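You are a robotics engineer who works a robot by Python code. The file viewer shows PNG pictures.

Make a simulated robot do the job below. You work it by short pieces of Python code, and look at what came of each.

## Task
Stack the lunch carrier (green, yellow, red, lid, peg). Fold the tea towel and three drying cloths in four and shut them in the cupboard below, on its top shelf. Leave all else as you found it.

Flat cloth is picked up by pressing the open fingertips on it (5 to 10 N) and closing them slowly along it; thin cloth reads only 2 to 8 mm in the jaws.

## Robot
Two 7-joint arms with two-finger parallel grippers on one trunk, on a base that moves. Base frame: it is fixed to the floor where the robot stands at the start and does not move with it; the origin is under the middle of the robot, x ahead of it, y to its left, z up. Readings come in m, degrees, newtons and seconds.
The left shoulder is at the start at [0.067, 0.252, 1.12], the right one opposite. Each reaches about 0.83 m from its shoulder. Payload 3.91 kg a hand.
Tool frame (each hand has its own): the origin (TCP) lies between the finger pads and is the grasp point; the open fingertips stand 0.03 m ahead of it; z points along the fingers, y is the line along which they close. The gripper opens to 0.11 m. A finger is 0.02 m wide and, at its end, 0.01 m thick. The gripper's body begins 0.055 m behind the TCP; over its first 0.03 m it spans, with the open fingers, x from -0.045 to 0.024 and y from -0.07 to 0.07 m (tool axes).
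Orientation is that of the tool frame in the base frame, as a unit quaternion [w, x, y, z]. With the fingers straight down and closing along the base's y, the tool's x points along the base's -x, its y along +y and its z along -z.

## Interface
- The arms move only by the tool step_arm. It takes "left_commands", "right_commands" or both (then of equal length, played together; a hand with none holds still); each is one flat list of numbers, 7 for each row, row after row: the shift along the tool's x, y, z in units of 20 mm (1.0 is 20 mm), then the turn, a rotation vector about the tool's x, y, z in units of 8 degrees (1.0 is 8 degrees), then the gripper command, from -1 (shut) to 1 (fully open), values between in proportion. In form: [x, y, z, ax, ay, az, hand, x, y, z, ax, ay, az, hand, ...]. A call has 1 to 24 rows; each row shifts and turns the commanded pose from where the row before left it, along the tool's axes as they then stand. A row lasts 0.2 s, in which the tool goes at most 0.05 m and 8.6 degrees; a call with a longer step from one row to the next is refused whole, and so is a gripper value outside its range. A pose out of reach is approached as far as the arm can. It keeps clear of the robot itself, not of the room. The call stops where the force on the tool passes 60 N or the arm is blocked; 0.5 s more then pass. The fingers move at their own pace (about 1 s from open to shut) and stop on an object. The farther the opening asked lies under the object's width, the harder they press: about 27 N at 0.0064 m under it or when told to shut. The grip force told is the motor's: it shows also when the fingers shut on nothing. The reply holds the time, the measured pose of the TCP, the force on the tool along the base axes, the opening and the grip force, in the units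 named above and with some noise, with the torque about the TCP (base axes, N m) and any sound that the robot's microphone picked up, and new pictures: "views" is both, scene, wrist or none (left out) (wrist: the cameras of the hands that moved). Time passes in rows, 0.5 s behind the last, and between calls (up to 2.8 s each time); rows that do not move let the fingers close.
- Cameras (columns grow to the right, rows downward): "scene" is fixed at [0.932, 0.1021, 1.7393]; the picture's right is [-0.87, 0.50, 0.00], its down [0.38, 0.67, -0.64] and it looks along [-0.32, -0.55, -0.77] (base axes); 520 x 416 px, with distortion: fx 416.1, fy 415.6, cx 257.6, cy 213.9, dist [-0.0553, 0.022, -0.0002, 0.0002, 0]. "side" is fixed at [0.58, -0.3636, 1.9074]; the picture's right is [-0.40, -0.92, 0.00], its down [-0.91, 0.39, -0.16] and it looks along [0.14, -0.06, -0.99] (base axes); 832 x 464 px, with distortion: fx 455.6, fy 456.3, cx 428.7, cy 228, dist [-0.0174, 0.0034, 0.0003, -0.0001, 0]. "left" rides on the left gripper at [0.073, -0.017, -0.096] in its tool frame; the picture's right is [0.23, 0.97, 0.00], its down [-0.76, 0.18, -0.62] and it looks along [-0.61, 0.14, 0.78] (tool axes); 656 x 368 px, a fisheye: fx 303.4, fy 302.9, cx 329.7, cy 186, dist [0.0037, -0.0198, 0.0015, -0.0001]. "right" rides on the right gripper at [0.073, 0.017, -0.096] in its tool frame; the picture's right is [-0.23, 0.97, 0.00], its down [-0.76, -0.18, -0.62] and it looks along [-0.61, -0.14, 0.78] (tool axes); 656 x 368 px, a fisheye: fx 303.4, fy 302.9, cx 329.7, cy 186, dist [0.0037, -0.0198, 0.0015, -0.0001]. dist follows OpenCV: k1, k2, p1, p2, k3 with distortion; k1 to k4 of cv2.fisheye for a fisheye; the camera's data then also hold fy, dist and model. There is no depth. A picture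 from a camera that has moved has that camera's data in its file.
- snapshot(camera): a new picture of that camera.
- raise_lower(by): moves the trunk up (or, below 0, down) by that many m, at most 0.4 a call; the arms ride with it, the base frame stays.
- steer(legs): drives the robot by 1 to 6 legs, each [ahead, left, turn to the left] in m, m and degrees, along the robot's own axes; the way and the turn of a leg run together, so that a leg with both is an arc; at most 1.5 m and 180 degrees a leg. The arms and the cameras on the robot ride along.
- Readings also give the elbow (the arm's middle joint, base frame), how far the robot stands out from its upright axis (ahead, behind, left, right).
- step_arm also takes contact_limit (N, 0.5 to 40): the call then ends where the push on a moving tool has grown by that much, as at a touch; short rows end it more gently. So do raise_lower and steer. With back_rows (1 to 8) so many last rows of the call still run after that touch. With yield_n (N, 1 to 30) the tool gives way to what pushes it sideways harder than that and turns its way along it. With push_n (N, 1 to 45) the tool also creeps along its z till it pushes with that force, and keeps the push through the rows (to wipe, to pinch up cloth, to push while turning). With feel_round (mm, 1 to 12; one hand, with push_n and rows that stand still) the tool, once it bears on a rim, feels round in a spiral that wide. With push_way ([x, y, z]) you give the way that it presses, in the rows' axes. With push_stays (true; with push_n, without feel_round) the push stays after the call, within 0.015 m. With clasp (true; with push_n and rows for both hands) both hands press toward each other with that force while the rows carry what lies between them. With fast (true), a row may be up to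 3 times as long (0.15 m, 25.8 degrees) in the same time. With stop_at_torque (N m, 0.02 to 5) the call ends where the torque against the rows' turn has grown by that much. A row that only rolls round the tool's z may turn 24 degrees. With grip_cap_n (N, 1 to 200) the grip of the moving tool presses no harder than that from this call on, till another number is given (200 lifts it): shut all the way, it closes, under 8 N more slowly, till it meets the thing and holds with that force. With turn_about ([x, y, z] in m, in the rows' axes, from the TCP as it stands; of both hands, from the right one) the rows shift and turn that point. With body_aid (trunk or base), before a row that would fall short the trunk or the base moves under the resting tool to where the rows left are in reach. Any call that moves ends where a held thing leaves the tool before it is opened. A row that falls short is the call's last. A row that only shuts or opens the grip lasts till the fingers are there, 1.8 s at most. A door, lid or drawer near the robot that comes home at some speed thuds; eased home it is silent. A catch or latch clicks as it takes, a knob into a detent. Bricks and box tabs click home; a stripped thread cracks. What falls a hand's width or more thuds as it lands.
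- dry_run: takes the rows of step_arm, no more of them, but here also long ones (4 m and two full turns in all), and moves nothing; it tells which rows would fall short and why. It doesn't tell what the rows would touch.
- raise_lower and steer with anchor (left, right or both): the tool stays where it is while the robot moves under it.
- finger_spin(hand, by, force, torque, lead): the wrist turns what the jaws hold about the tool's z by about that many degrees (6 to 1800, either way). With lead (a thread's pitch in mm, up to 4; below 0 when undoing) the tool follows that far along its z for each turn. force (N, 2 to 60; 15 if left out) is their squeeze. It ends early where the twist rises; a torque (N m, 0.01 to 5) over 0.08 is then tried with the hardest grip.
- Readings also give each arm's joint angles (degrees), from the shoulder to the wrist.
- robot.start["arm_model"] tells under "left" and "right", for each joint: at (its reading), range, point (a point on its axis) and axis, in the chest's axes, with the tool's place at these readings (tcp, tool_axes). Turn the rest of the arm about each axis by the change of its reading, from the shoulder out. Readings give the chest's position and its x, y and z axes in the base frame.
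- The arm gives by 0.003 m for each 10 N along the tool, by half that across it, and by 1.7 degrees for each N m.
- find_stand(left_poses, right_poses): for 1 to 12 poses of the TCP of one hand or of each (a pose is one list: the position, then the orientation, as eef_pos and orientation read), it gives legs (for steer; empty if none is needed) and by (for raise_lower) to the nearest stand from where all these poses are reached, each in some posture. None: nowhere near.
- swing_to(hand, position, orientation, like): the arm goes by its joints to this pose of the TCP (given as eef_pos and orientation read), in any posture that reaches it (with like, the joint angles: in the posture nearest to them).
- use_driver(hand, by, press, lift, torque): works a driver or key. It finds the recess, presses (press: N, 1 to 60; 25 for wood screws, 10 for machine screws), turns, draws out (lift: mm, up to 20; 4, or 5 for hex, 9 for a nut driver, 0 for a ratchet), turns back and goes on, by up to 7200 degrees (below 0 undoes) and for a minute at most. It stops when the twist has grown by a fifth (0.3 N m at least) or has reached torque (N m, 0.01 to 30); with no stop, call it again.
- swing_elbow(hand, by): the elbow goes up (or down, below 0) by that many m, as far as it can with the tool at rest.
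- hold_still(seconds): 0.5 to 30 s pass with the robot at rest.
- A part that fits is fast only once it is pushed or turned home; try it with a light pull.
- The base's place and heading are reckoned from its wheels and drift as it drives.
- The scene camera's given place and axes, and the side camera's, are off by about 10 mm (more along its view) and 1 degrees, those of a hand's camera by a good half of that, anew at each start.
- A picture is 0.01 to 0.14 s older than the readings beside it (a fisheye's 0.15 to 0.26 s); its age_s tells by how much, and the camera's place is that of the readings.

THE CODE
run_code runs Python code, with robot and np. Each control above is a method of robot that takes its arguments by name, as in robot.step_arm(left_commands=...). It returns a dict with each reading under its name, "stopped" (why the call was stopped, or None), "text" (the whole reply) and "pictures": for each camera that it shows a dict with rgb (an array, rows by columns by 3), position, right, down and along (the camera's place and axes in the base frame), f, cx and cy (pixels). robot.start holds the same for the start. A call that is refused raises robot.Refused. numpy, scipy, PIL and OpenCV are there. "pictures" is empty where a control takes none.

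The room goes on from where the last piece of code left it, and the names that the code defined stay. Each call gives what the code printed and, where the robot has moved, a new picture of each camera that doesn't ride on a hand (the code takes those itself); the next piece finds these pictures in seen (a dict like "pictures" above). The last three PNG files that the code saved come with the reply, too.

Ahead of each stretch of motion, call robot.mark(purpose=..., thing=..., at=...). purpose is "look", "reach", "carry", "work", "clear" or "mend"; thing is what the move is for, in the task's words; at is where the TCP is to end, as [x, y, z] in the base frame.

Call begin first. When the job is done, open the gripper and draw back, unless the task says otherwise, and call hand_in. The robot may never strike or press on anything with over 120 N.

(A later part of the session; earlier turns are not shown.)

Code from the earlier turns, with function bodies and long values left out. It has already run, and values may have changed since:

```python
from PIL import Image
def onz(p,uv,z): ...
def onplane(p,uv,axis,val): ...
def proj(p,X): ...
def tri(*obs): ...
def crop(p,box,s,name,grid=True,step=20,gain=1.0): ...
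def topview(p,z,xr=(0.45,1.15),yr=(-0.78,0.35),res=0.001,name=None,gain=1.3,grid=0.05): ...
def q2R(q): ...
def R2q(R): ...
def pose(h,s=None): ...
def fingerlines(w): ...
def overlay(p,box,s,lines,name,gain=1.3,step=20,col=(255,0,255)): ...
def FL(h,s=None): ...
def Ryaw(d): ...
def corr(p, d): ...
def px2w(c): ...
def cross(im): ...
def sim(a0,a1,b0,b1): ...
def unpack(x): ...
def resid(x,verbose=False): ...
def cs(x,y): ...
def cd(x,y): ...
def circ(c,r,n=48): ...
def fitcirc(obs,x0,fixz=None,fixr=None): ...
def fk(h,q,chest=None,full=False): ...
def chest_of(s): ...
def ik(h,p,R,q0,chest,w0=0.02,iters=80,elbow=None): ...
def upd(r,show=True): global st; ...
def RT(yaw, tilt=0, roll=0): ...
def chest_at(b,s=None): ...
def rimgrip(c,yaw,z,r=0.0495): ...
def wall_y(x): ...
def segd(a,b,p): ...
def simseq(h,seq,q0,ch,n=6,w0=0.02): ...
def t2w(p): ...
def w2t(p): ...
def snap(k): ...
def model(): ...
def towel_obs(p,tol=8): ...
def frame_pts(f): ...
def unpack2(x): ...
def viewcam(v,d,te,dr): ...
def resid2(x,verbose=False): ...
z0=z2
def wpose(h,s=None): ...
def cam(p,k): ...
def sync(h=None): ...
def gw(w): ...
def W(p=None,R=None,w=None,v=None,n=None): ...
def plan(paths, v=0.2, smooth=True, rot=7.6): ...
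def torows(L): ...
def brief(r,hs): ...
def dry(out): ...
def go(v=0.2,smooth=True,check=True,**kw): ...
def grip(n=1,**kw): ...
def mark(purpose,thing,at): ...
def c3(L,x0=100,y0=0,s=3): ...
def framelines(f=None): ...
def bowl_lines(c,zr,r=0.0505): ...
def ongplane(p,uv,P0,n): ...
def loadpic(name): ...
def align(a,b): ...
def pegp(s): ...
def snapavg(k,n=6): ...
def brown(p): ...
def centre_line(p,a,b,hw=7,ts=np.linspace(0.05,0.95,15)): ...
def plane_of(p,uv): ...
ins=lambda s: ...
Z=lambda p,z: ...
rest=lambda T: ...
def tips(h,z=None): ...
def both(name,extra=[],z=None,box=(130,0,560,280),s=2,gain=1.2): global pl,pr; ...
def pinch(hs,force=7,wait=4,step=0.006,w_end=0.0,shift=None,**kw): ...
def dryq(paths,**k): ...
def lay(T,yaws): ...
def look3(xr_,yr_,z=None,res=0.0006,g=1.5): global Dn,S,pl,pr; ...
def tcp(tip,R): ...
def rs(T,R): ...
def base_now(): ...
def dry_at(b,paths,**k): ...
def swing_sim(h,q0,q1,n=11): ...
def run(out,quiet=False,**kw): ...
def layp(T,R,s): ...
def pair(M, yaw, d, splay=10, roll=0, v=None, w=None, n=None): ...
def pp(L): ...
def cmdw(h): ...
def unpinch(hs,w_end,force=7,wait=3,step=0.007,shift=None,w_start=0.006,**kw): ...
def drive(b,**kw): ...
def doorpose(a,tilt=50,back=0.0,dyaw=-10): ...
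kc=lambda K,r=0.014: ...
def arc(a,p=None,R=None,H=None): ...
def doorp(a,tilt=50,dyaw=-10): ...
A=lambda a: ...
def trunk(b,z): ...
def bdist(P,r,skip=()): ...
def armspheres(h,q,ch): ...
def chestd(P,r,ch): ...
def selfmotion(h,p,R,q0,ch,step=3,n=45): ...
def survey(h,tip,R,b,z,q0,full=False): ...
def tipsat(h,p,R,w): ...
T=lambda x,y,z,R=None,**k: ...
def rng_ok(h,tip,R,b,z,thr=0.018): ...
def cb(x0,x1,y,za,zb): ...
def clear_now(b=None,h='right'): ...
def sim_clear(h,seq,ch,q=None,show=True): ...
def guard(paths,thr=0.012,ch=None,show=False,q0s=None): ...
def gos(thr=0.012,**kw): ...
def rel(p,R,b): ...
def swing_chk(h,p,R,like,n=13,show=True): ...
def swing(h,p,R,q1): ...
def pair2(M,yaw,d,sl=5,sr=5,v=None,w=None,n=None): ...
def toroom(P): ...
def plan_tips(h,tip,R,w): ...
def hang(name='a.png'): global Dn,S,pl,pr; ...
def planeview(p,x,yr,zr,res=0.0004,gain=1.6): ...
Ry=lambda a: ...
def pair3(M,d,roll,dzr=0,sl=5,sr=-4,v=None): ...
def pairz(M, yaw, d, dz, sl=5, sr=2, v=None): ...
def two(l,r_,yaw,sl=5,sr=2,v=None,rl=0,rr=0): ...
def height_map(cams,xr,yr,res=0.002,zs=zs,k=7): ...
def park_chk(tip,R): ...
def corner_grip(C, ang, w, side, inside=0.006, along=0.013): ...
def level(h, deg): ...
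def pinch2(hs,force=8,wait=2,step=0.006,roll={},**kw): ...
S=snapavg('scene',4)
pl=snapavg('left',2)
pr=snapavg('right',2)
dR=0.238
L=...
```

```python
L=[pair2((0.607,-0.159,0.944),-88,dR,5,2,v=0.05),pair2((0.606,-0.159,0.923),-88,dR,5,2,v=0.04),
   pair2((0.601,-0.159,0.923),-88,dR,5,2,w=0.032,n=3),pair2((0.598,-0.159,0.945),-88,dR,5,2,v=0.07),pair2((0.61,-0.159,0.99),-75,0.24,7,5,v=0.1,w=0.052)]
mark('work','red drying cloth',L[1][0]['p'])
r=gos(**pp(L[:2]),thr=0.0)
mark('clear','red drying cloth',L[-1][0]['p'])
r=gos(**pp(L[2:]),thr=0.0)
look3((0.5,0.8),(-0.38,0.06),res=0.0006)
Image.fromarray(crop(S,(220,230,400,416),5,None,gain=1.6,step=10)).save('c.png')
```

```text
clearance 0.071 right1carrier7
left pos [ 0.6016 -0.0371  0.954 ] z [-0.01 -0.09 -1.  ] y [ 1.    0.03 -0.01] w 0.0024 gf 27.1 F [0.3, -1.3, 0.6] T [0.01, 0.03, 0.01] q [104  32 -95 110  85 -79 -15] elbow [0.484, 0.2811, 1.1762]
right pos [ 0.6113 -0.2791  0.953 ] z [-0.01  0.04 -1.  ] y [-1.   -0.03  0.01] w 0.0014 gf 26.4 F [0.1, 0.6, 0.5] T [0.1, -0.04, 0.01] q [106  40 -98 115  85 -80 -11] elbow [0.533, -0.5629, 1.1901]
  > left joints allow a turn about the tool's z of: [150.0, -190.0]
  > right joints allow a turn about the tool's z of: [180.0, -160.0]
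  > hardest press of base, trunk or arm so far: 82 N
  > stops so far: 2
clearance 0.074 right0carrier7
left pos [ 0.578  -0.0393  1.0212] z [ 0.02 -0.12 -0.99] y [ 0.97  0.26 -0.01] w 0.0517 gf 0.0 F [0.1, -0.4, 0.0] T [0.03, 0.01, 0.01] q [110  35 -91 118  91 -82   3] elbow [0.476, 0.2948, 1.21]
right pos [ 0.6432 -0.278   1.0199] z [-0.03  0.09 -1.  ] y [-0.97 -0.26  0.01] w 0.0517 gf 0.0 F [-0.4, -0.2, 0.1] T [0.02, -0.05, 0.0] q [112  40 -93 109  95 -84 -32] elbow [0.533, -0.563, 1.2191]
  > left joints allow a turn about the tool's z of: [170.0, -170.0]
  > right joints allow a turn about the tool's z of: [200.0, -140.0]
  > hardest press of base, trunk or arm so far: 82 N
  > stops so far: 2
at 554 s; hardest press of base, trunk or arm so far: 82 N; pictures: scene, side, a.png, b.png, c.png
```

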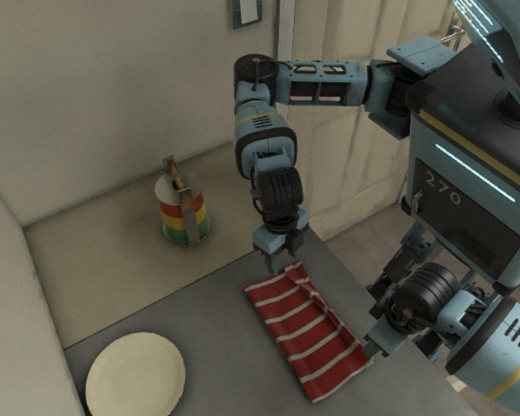

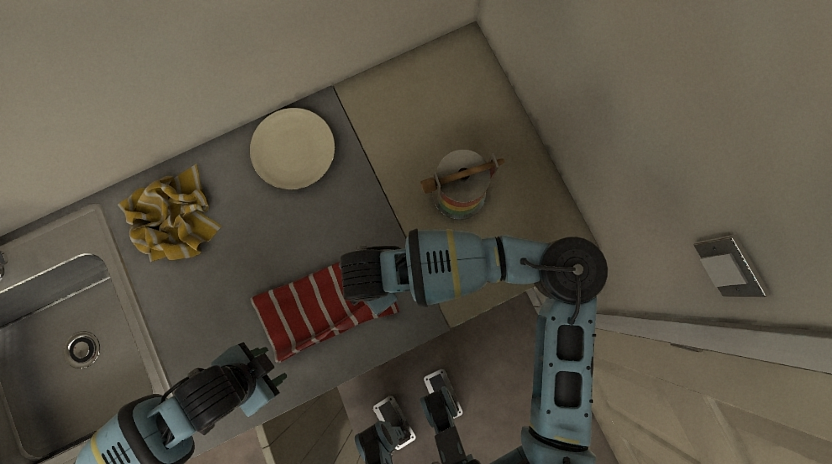

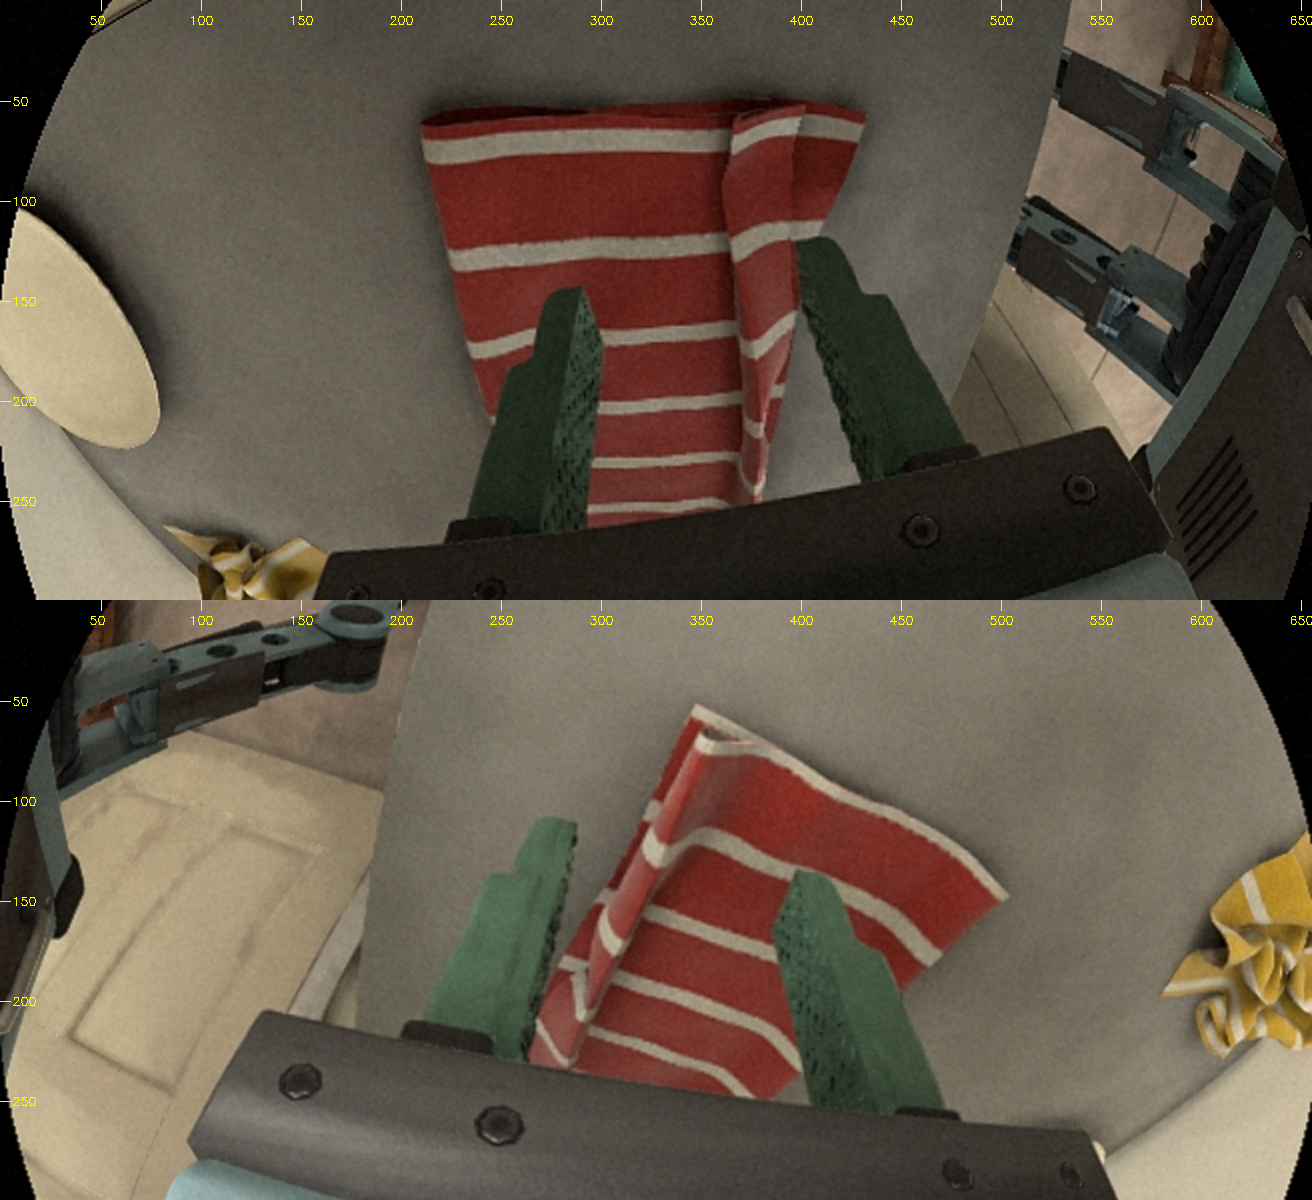

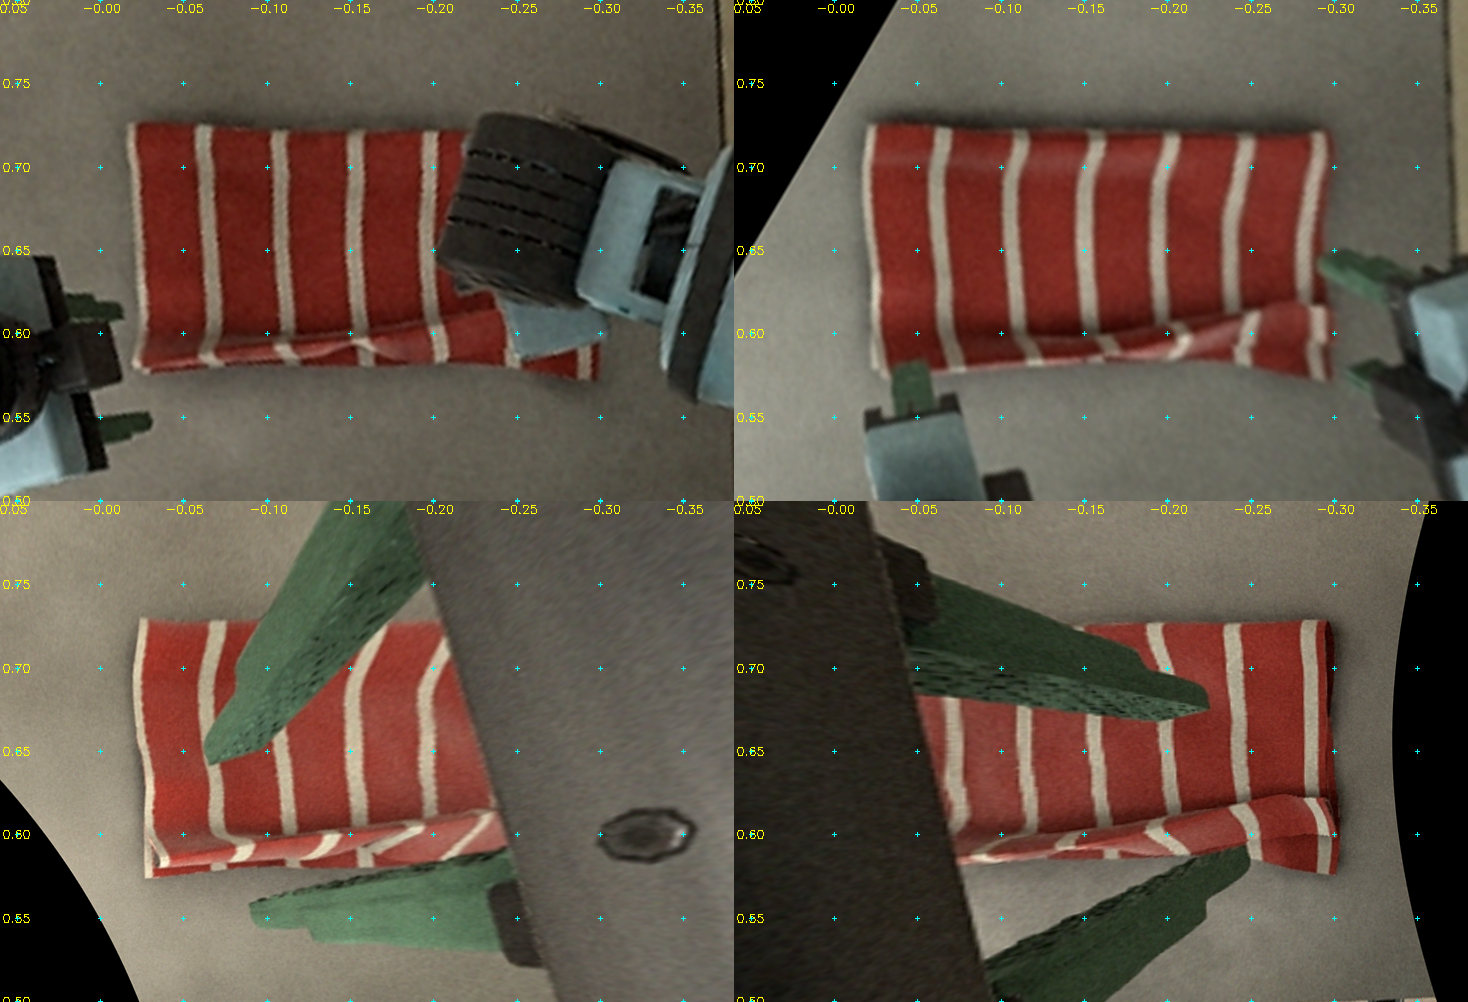

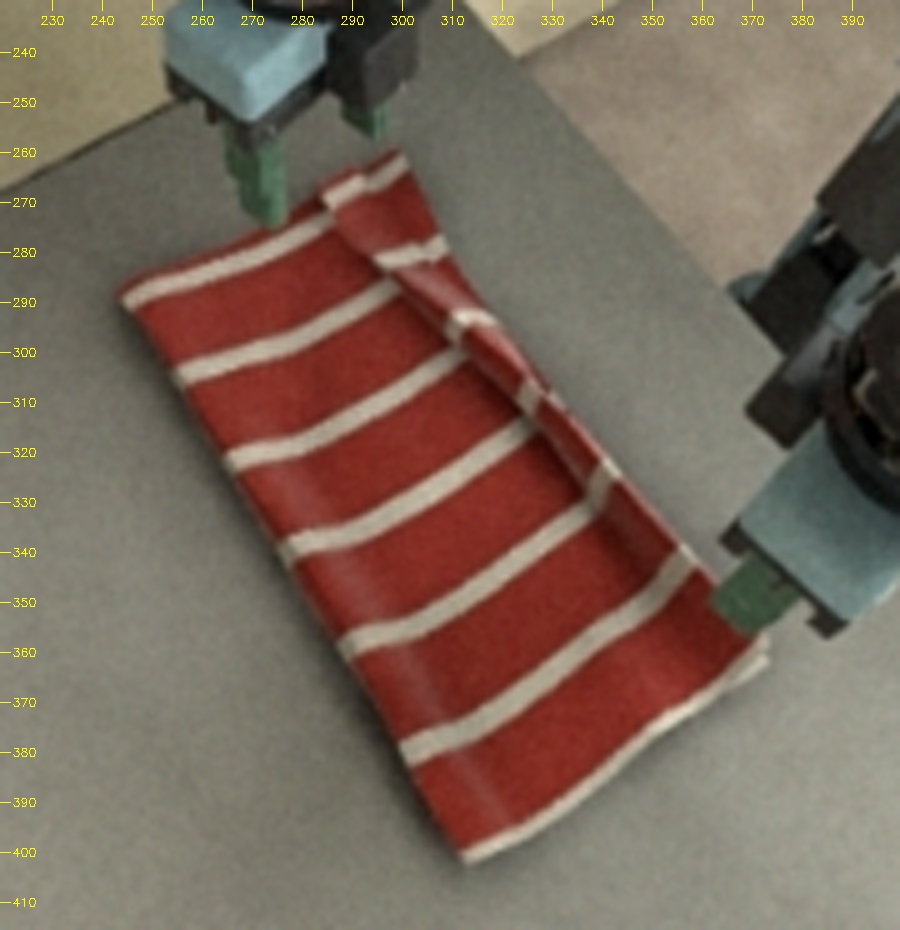

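```python
d2=0.088; yw=1.5; Mp=np.array([0.663,-0.1585,0.918])
L=[pair((0.645,-0.159,0.995),-35,0.17,10,w=0.054),pair(Mp+[0,0,0.04],yw,d2+0.004,13),pair(Mp,yw,d2,13,v=0.05)]
L2=[pair(Mp+[0.005,0,0.07],-5,d2,13),pair((0.72,-0.15,1.045),-50,d2,13,roll=10),pair((0.775,-0.15,1.055),-88,d2,13,roll=35),
    pair((0.74,-0.15,1.03),-88,d2,13,roll=38),pair((0.68,-0.15,0.992),-88,d2,13,roll=35),pair((0.62,-0.15,0.968),-88,d2,13,roll=28),pair((0.575,-0.15,0.932),-88,d2,13,roll=20)]
guard(pp(L+L2),None,show=True); print(dryq(pp(L))); print(dryq(pp(L+L2)))
```

```text
left 0 [ 0.571 -0.107  1.025] min 0.156 counter13 [111  20 -91 115  83 -83  56] elbow [0.52 0.22 1.22] err 0.000
   left 1 [ 0.61  -0.16   0.987] min 0.121 counter14 [108   7 -95 101  75 -86  92] elbow [0.53 0.14 1.2 ] err 0.000
   left 2 [ 0.612 -0.16   0.947] min 0.081 counter14 [104   7 -98  99  71 -83  92] elbow [0.53 0.14 1.18] err 0.000
   left 3 [ 0.617 -0.154  1.017] min 0.116 counter14 [111   9 -92 101  78 -86  83] elbow [0.53 0.16 1.21] err 0.000
   left 4 [ 0.683 -0.114  1.074] min 0.164 counter14 [117  14 -91  94  83 -83  25] elbow [0.52 0.19 1.25] err 0.000
   left 5 [ 0.756 -0.1    1.079] min 0.176 counter14 [117  20 -96  95  67 -64 -14] elbow [0.51 0.22 1.25] err 0.000
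   left 6 [ 0.72  -0.1    1.053] min 0.146 counter14 [115  22 -99 105  57 -65  -4] elbow [0.51 0.23 1.24] err 0.000
   left 7 [ 0.661 -0.1    1.016] min 0.113 counter14 [ 113   24 -101  116   53  -68    5] elbow [0.51 0.24 1.22] err 0.000
   left 8 [ 0.605 -0.1    0.994] min 0.100 counter14 [ 111   25 -101  123   56  -71   10] elbow [0.51 0.24 1.21] err 0.000
   left 9 [ 0.563 -0.1    0.959] min 0.075 counter14 [ 107   25 -102  125   59  -71   12] elbow [0.5  0.24 1.19] err 0.000
   right 0 [ 0.719 -0.211  1.025] min 0.077 peg12 [109  24 -90  80 100 -90 -85] elbow [ 0.57 -0.48  1.21] err 0.000
   right 1 [ 0.716 -0.157  0.987] min 0.081 carrier4 [ 106   11  -91   66   99  -94 -122] elbow [ 0.58 -0.41  1.19] err 0.000
   right 2 [ 0.714 -0.157  0.947] min 0.074 carrier4 [ 103   11  -93   65   97  -91 -123] elbow [ 0.58 -0.4   1.17] err 0.000
   right 3 [ 0.719 -0.163  1.017] min 0.080 carrier4 [ 108   13  -90   67  101  -96 -115] elbow [ 0.58 -0.41  1.2 ] err 0.000
   right 4 [ 0.749 -0.192  1.074] min 0.088 carrier4 [112  26 -85  79 101 -83 -73] elbow [ 0.56 -0.49  1.22] err 0.000
   right 5 [ 0.76  -0.201  1.079] min 0.099 peg12 [114  35 -92 105  64 -68 -15] elbow [ 0.55 -0.54  1.23] err 0.000
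   right 6 [ 0.724 -0.201  1.053] min 0.101 carrier7 [111  37 -94 115  54 -69  -6] elbow [ 0.54 -0.55  1.22] err 0.000
   right 7 [ 0.665 -0.201  1.016] min 0.103 carrier7 [108  38 -96 124  50 -72   3] elbow [ 0.54 -0.55  1.2 ] err 0.000
   right 8 [ 0.608 -0.201  0.994] min 0.100 counter13 [106  38 -97 131  53 -76   8] elbow [ 0.54 -0.55  1.19] err 0.000
   right 9 [ 0.567 -0.201  0.959] min 0.075 counter13 [102  37 -98 133  55 -76  11] elbow [ 0.54 -0.55  1.17] err 0.000
every row is in reach
every row is in reach
at 554 s; hardest press of base, trunk or arm so far: 82 N; pictures: scene, side
```

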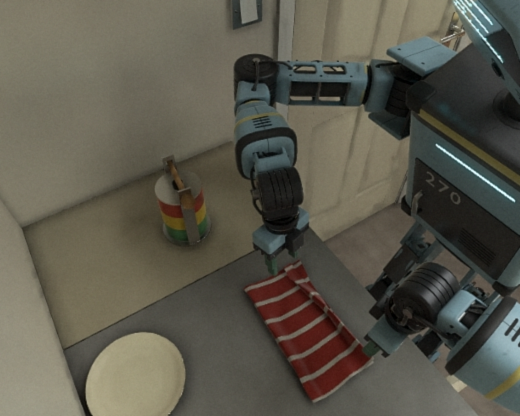

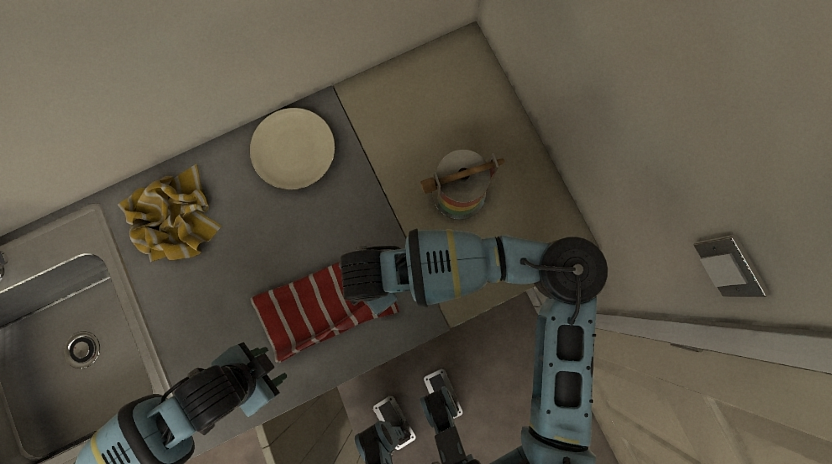

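```python
mark('reach','red drying cloth',L[-1][0]['p'])
r=gos(**pp(L[:2]),v=0.15)
pl=snapavg('left',2); pr=snapavg('right',2)
pts=plan_tips('left',L[-1][0]['p']+0.03*L[-1][0]['R'][:,2]-[0,0,0.003],L[-1][0]['R'],0.054); pts2=plan_tips('right',L[-1][1]['p']+0.03*L[-1][1]['R'][:,2]-[0,0,0.003],L[-1][1]['R'],0.054)
Image.fromarray(np.vstack([overlay(pl,(0,0,656,300),2,pts,None,gain=1.2,col=(0,255,255),step=50),overlay(pr,(0,0,656,300),2,pts2,None,gain=1.6,col=(0,255,255),step=50)])).save('a.png')
Image.fromarray(np.hstack([topview(p_,z0+0.005,(0.55,0.76),(-0.33,0.01),0.0005,None,gain=1.5) for p_ in (pl,pr)])).save('b.png')
```

```text
clearance 0.077 right0peg12
left pos [ 0.6102 -0.1597  0.9884] z [ 0.21  0.01 -0.98] y [-0.03  1.    0.  ] w 0.0547 gf 0.1 F [0.1, -0.6, 0.2] T [0.06, 0.02, 0.04] q [107  10 -94 104  75 -86  92] elbow [0.531, 0.1619, 1.1939]
right pos [ 0.7169 -0.1578  0.9865] z [-0.24 -0.01 -0.97] y [ 0.03 -1.    0.  ] w 0.0546 gf 0.1 F [0.5, -0.3, 1.0] T [0.03, 0.03, 0.0] q [ 106    8  -91   63  100  -94 -122] elbow [0.5769, -0.388, 1.1881]
  > left joints allow a turn about the tool's z of: [260.0, -90.0]
  > right joints allow a turn about the tool's z of: [300.0, -50.0]
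  > hardest press of base, trunk or arm so far: 82 N
  > stops so far: 2
at 557 s; hardest press of base, trunk or arm so far: 82 N; pictures: scene, side, a.png, b.png
```

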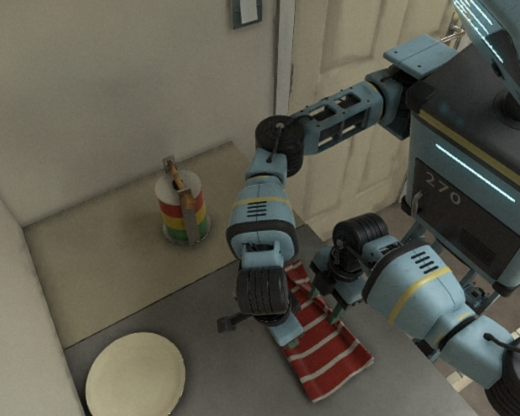

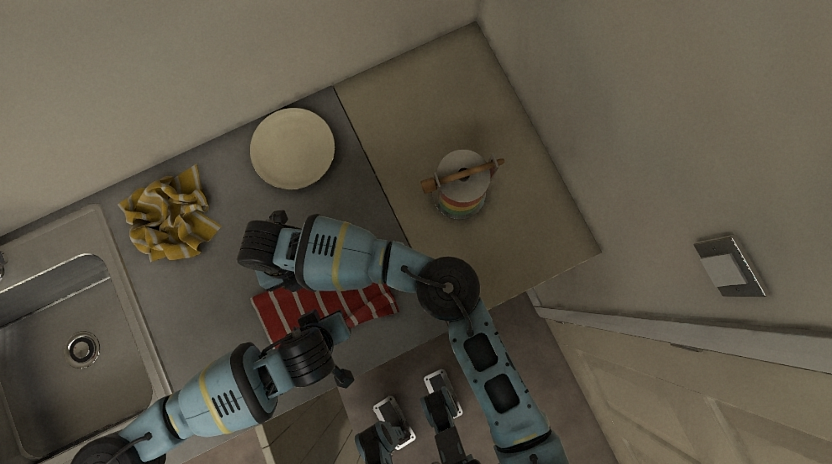

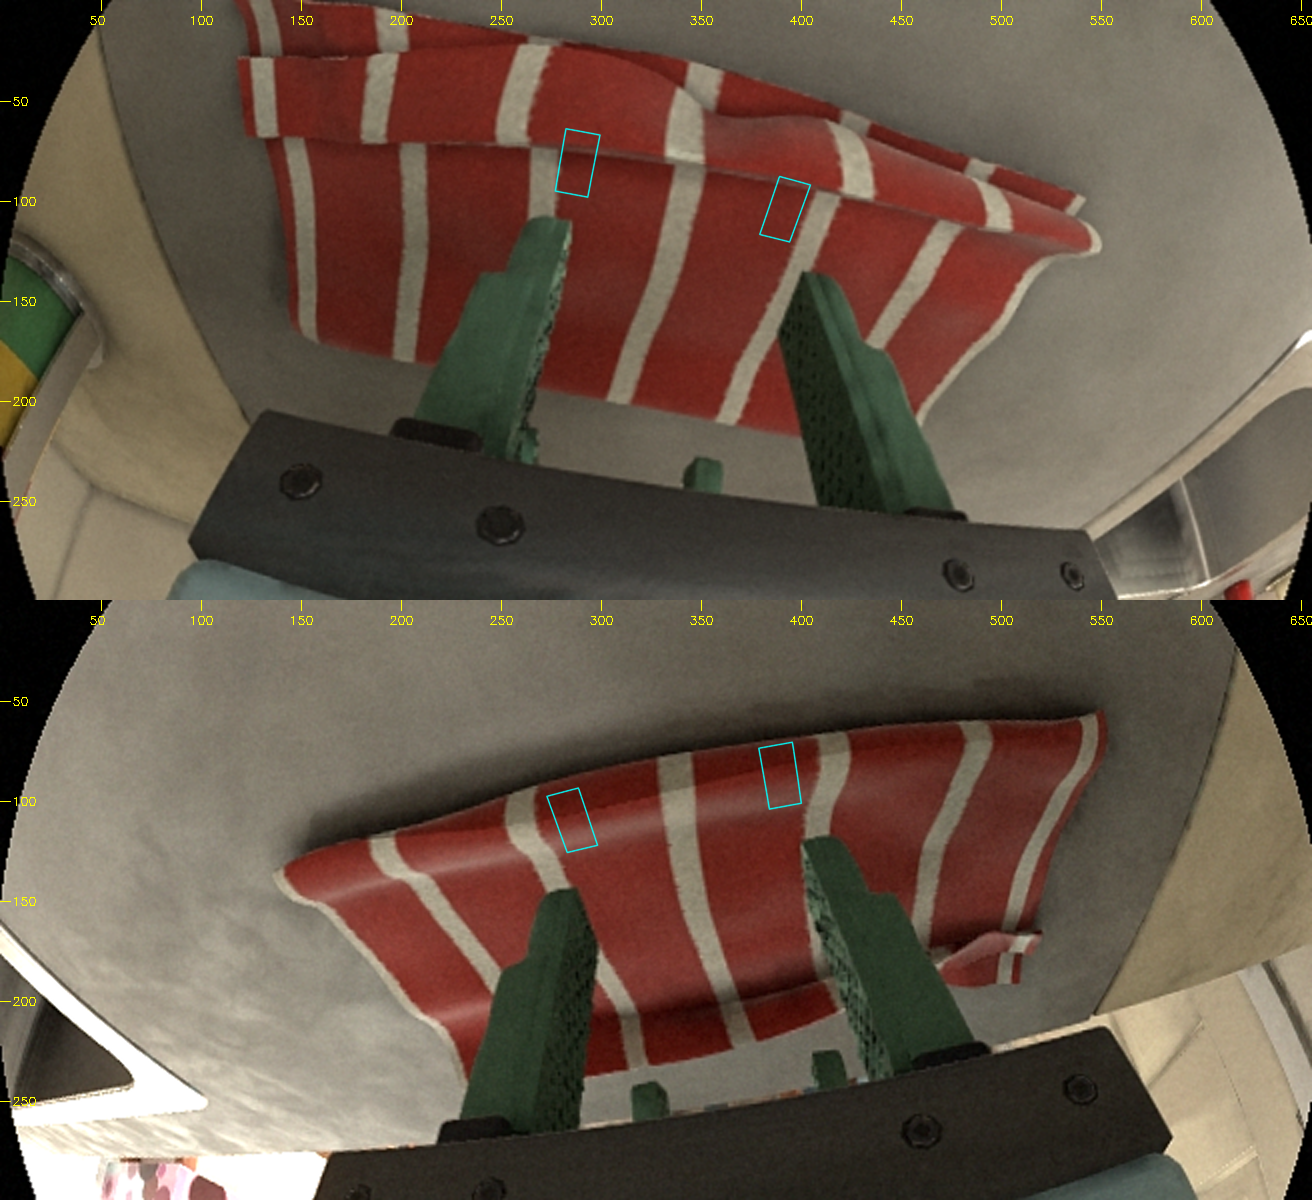

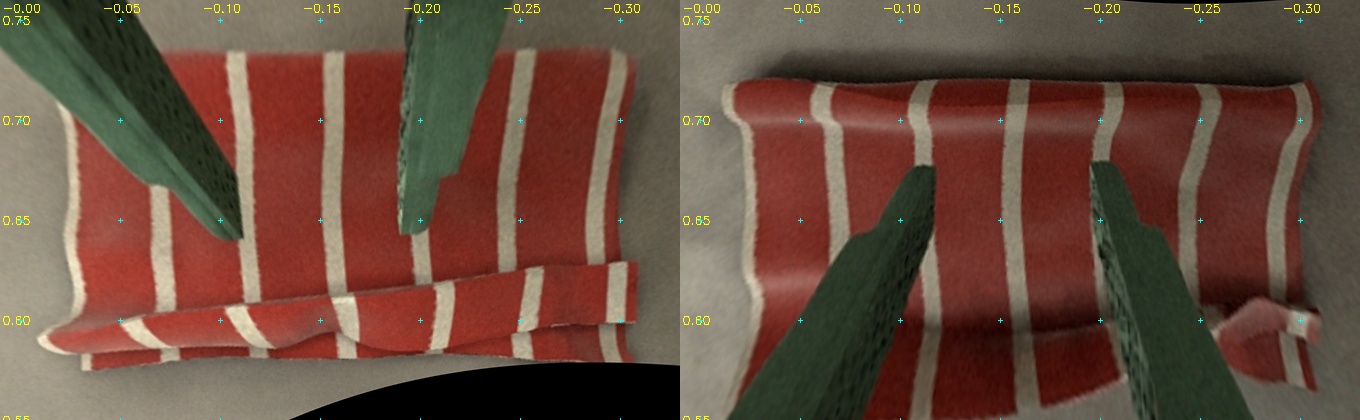

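```python
d2=0.086; Mq=np.array([0.660,-0.1615,0.918]); a,b=pair(Mq,1,d2,13,v=0.05); b['p']=b['p']+[0,0,0.003]; a['p']=a['p']-[0,0,0.001]
r=gos(left=[a],right=[b],thr=0.0)
r=pinch2(['left','right'],8,wait=4,step=0.0068)
d2=0.088
L2=[pair(Mq+[0.004,0,0.07],-3,d2,13,v=0.1),pair((0.71,-0.155,1.055),-45,d2,13,roll=8),pair((0.78,-0.15,1.06),-88,d2,13,roll=35)]
mark('work','red drying cloth',L2[-1][0]['p'])
r=gos(**pp(L2),v=0.12,thr=0.0)
```

```text
clearance 0.073 right0carrier4
left pos [ 0.6101 -0.1615  0.9473] z [ 0.21  0.   -0.98] y [-0.02  1.   -0.  ] w 0.0547 gf 0.0 F [0.7, 0.0, 0.3] T [-0.02, 0.08, 0.03] q [104   9 -98 102  71 -83  92] elbow [0.53, 0.1579, 1.1731]
right pos [ 0.7103 -0.1609  0.9497] z [-0.24 -0.   -0.97] y [ 0.01 -1.   -0.  ] w 0.0546 gf 0.0 F [0.5, 0.2, 1.1] T [-0.03, 0.04, 0.01] q [ 103    9  -92   65   98  -91 -121] elbow [0.5758, -0.3932, 1.1682]
  > left joints allow a turn about the tool's z of: [260.0, -100.0]
  > right joints allow a turn about the tool's z of: [300.0, -50.0]
  > hardest press of base, trunk or arm so far: 82 N
  > stops so far: 2
left pos [ 0.6121 -0.1624  0.9432] z [ 0.22  0.   -0.98] y [-0.02  1.   -0.  ] w 0.0106 gf 26.1 F [2.8, 0.0, 7.9] T [-0.09, 0.01, 0.0] q [104   9 -98 102  70 -82  92] elbow [0.5299, 0.157, 1.17]
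right pos [ 0.7081 -0.161   0.9454] z [-0.23  0.   -0.97] y [ 0.02 -1.   -0.  ] w 0.0069 gf 5.5 F [-0.9, -0.8, 9.8] T [0.0, 0.12, 0.01] q [ 102   10  -92   66   97  -91 -121] elbow [0.5749, -0.3953, 1.1641]
  > left_mean force: [1.93, 0.01, 8.16]
  > right_mean force: [-0.54, -0.57, 7.82]
  > left joints allow a turn about the tool's z of: [260.0, -100.0]
  > right joints allow a turn about the tool's z of: [310.0, -50.0]
  > hardest press of base, trunk or arm so far: 82 N
  > stops so far: 2
clearance 0.080 right0carrier4
left pos [ 0.7613 -0.1009  1.0829] z [ 0.57 -0.21 -0.8 ] y [0.82 0.02 0.58] w 0.0094 gf 22.9 F [0.5, -3.8, 0.5] T [0.0, 0.06, 0.04] q [115  22 -94  96  66 -64 -16] elbow [0.5089, 0.2309, 1.241]
right pos [ 0.7668 -0.1997  1.085 ] z [ 0.55  0.25 -0.8 ] y [-0.82 -0.03 -0.57] w 0.0031 gf 26.7 F [-2.3, 2.5, -2.3] T [0.22, -0.36, 0.09] q [113  31 -90 102  64 -69 -16] elbow [0.5541, -0.5181, 1.2281]
  > left joints allow a turn about the tool's z of: [160.0, -240.0]
  > right joints allow a turn about the tool's z of: [250.0, -160.0]
  > hardest press of base, trunk or arm so far: 82 N
  > stops so far: 2
at 573 s; hardest press of base, trunk or arm so far: 82 N; pictures: scene, side
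```

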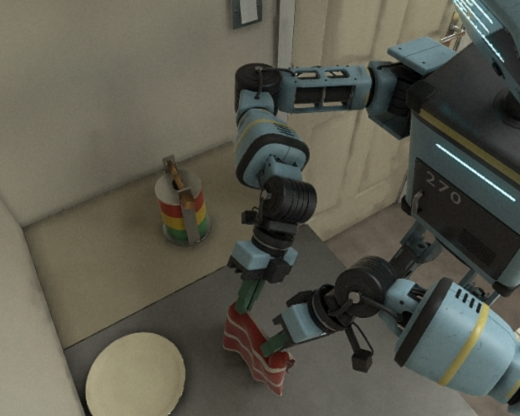

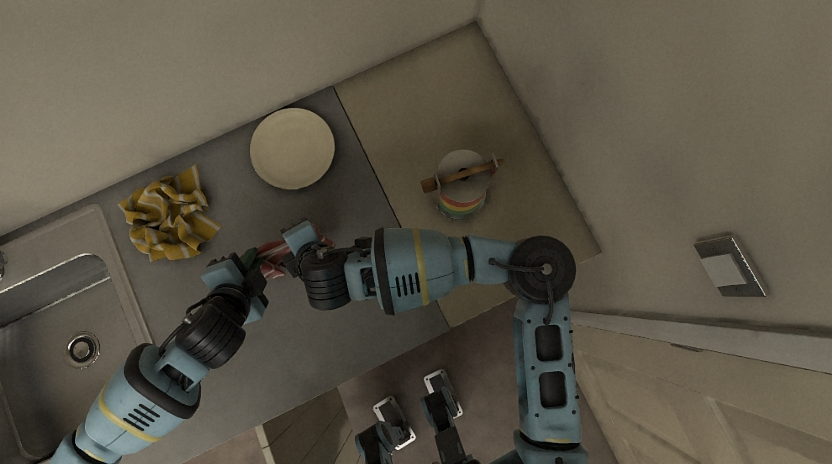

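```python
S=snapavg('scene',3); pl=snapavg('left',2); pr=snapavg('right',2); Dn=snapavg('side',2)
Image.fromarray(np.hstack([crop(pl,(170,0,470,250),3,None,gain=1.2,step=50),crop(pr,(230,0,530,250),3,None,gain=1.7,step=50)])).save('a.png')
Image.fromarray(np.hstack([crop(S,(180,260,310,386),6,None,gain=1.7,step=10),crop(Dn,(230,190,360,316),6,None,gain=2,step=10)])).save('b.png')
```

```text
at 574 s; hardest press of base, trunk or arm so far: 82 N; pictures: a.png, b.png
```

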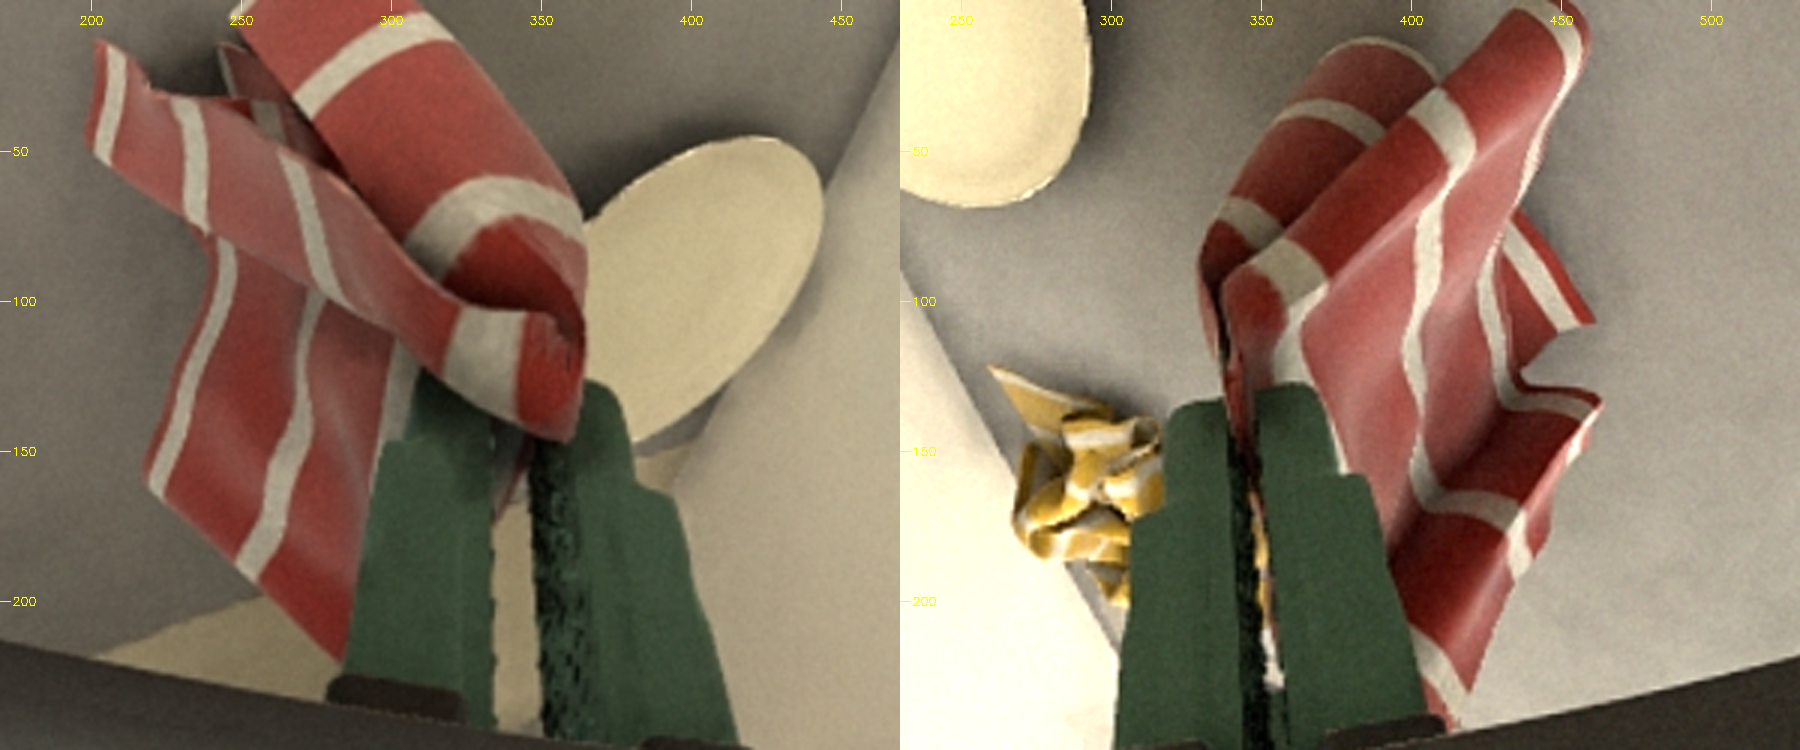

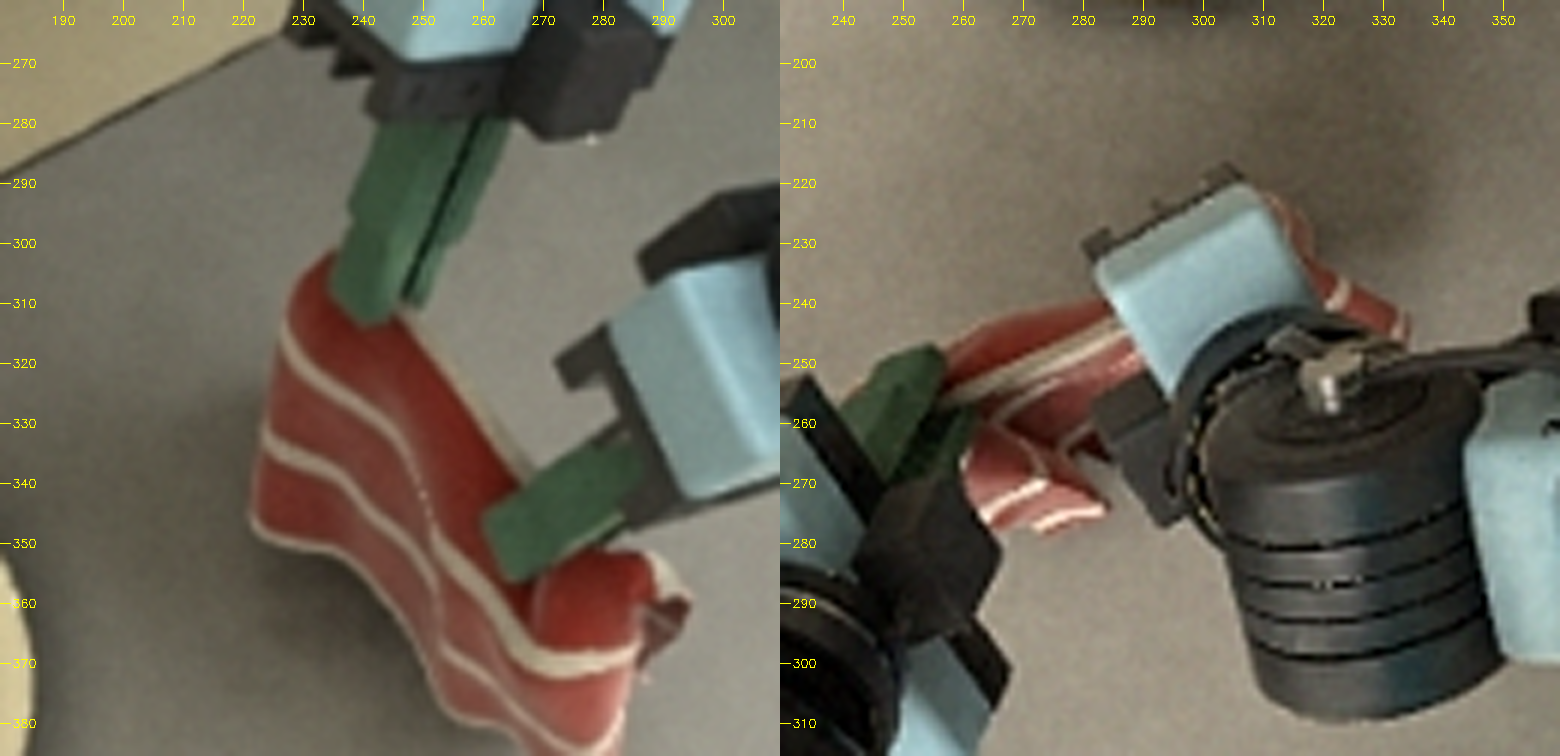

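```python
d2=0.086
L3=[pair((0.748,-0.15,1.033),-88,d2,13,roll=42,v=0.08),pair((0.69,-0.15,0.995),-88,d2,13,roll=39,v=0.08),pair((0.64,-0.15,0.984),-88,d2,13,roll=32,v=0.08),pair((0.603,-0.15,0.957),-88,d2,13,roll=26,v=0.07),pair((0.575,-0.15,0.933),-88,d2,13,roll=20,v=0.06)]
mark('work','red drying cloth',L3[-1][0]['p'])
r=gos(**pp(L3))
look3((0.5,0.8),(-0.3,0.0),res=0.0005)
Image.fromarray(crop(S,(240,270,380,400),6,None,gain=1.7,step=10)).save('c.png')
```

```text
clearance 0.076 right4counter13
left pos [ 0.5619 -0.0999  0.9603] z [ 0.34 -0.21 -0.92] y [0.94 0.03 0.34] w 0.0094 gf 23.2 F [0.6, -3.4, 0.8] T [-0.04, 0.06, 0.0] q [ 105   28 -101  128   57  -73   10] elbow [0.4949, 0.2629, 1.1779]
right pos [ 0.5685 -0.1993  0.9615] z [ 0.33  0.24 -0.91] y [-0.94 -0.03 -0.34] w 0.0031 gf 27.1 F [-1.6, 2.8, -1.1] T [0.17, -0.26, 0.02] q [101  34 -96 132  56 -78  12] elbow [0.5459, -0.5321, 1.16]
  > left joints allow a turn about the tool's z of: [230.0, -200.0]
  > right joints allow a turn about the tool's z of: [190.0, -230.0]
  > hardest press of base, trunk or arm so far: 82 N
  > stops so far: 2
at 579 s; hardest press of base, trunk or arm so far: 82 N; pictures: scene, side, a.png, b.png, c.png
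```

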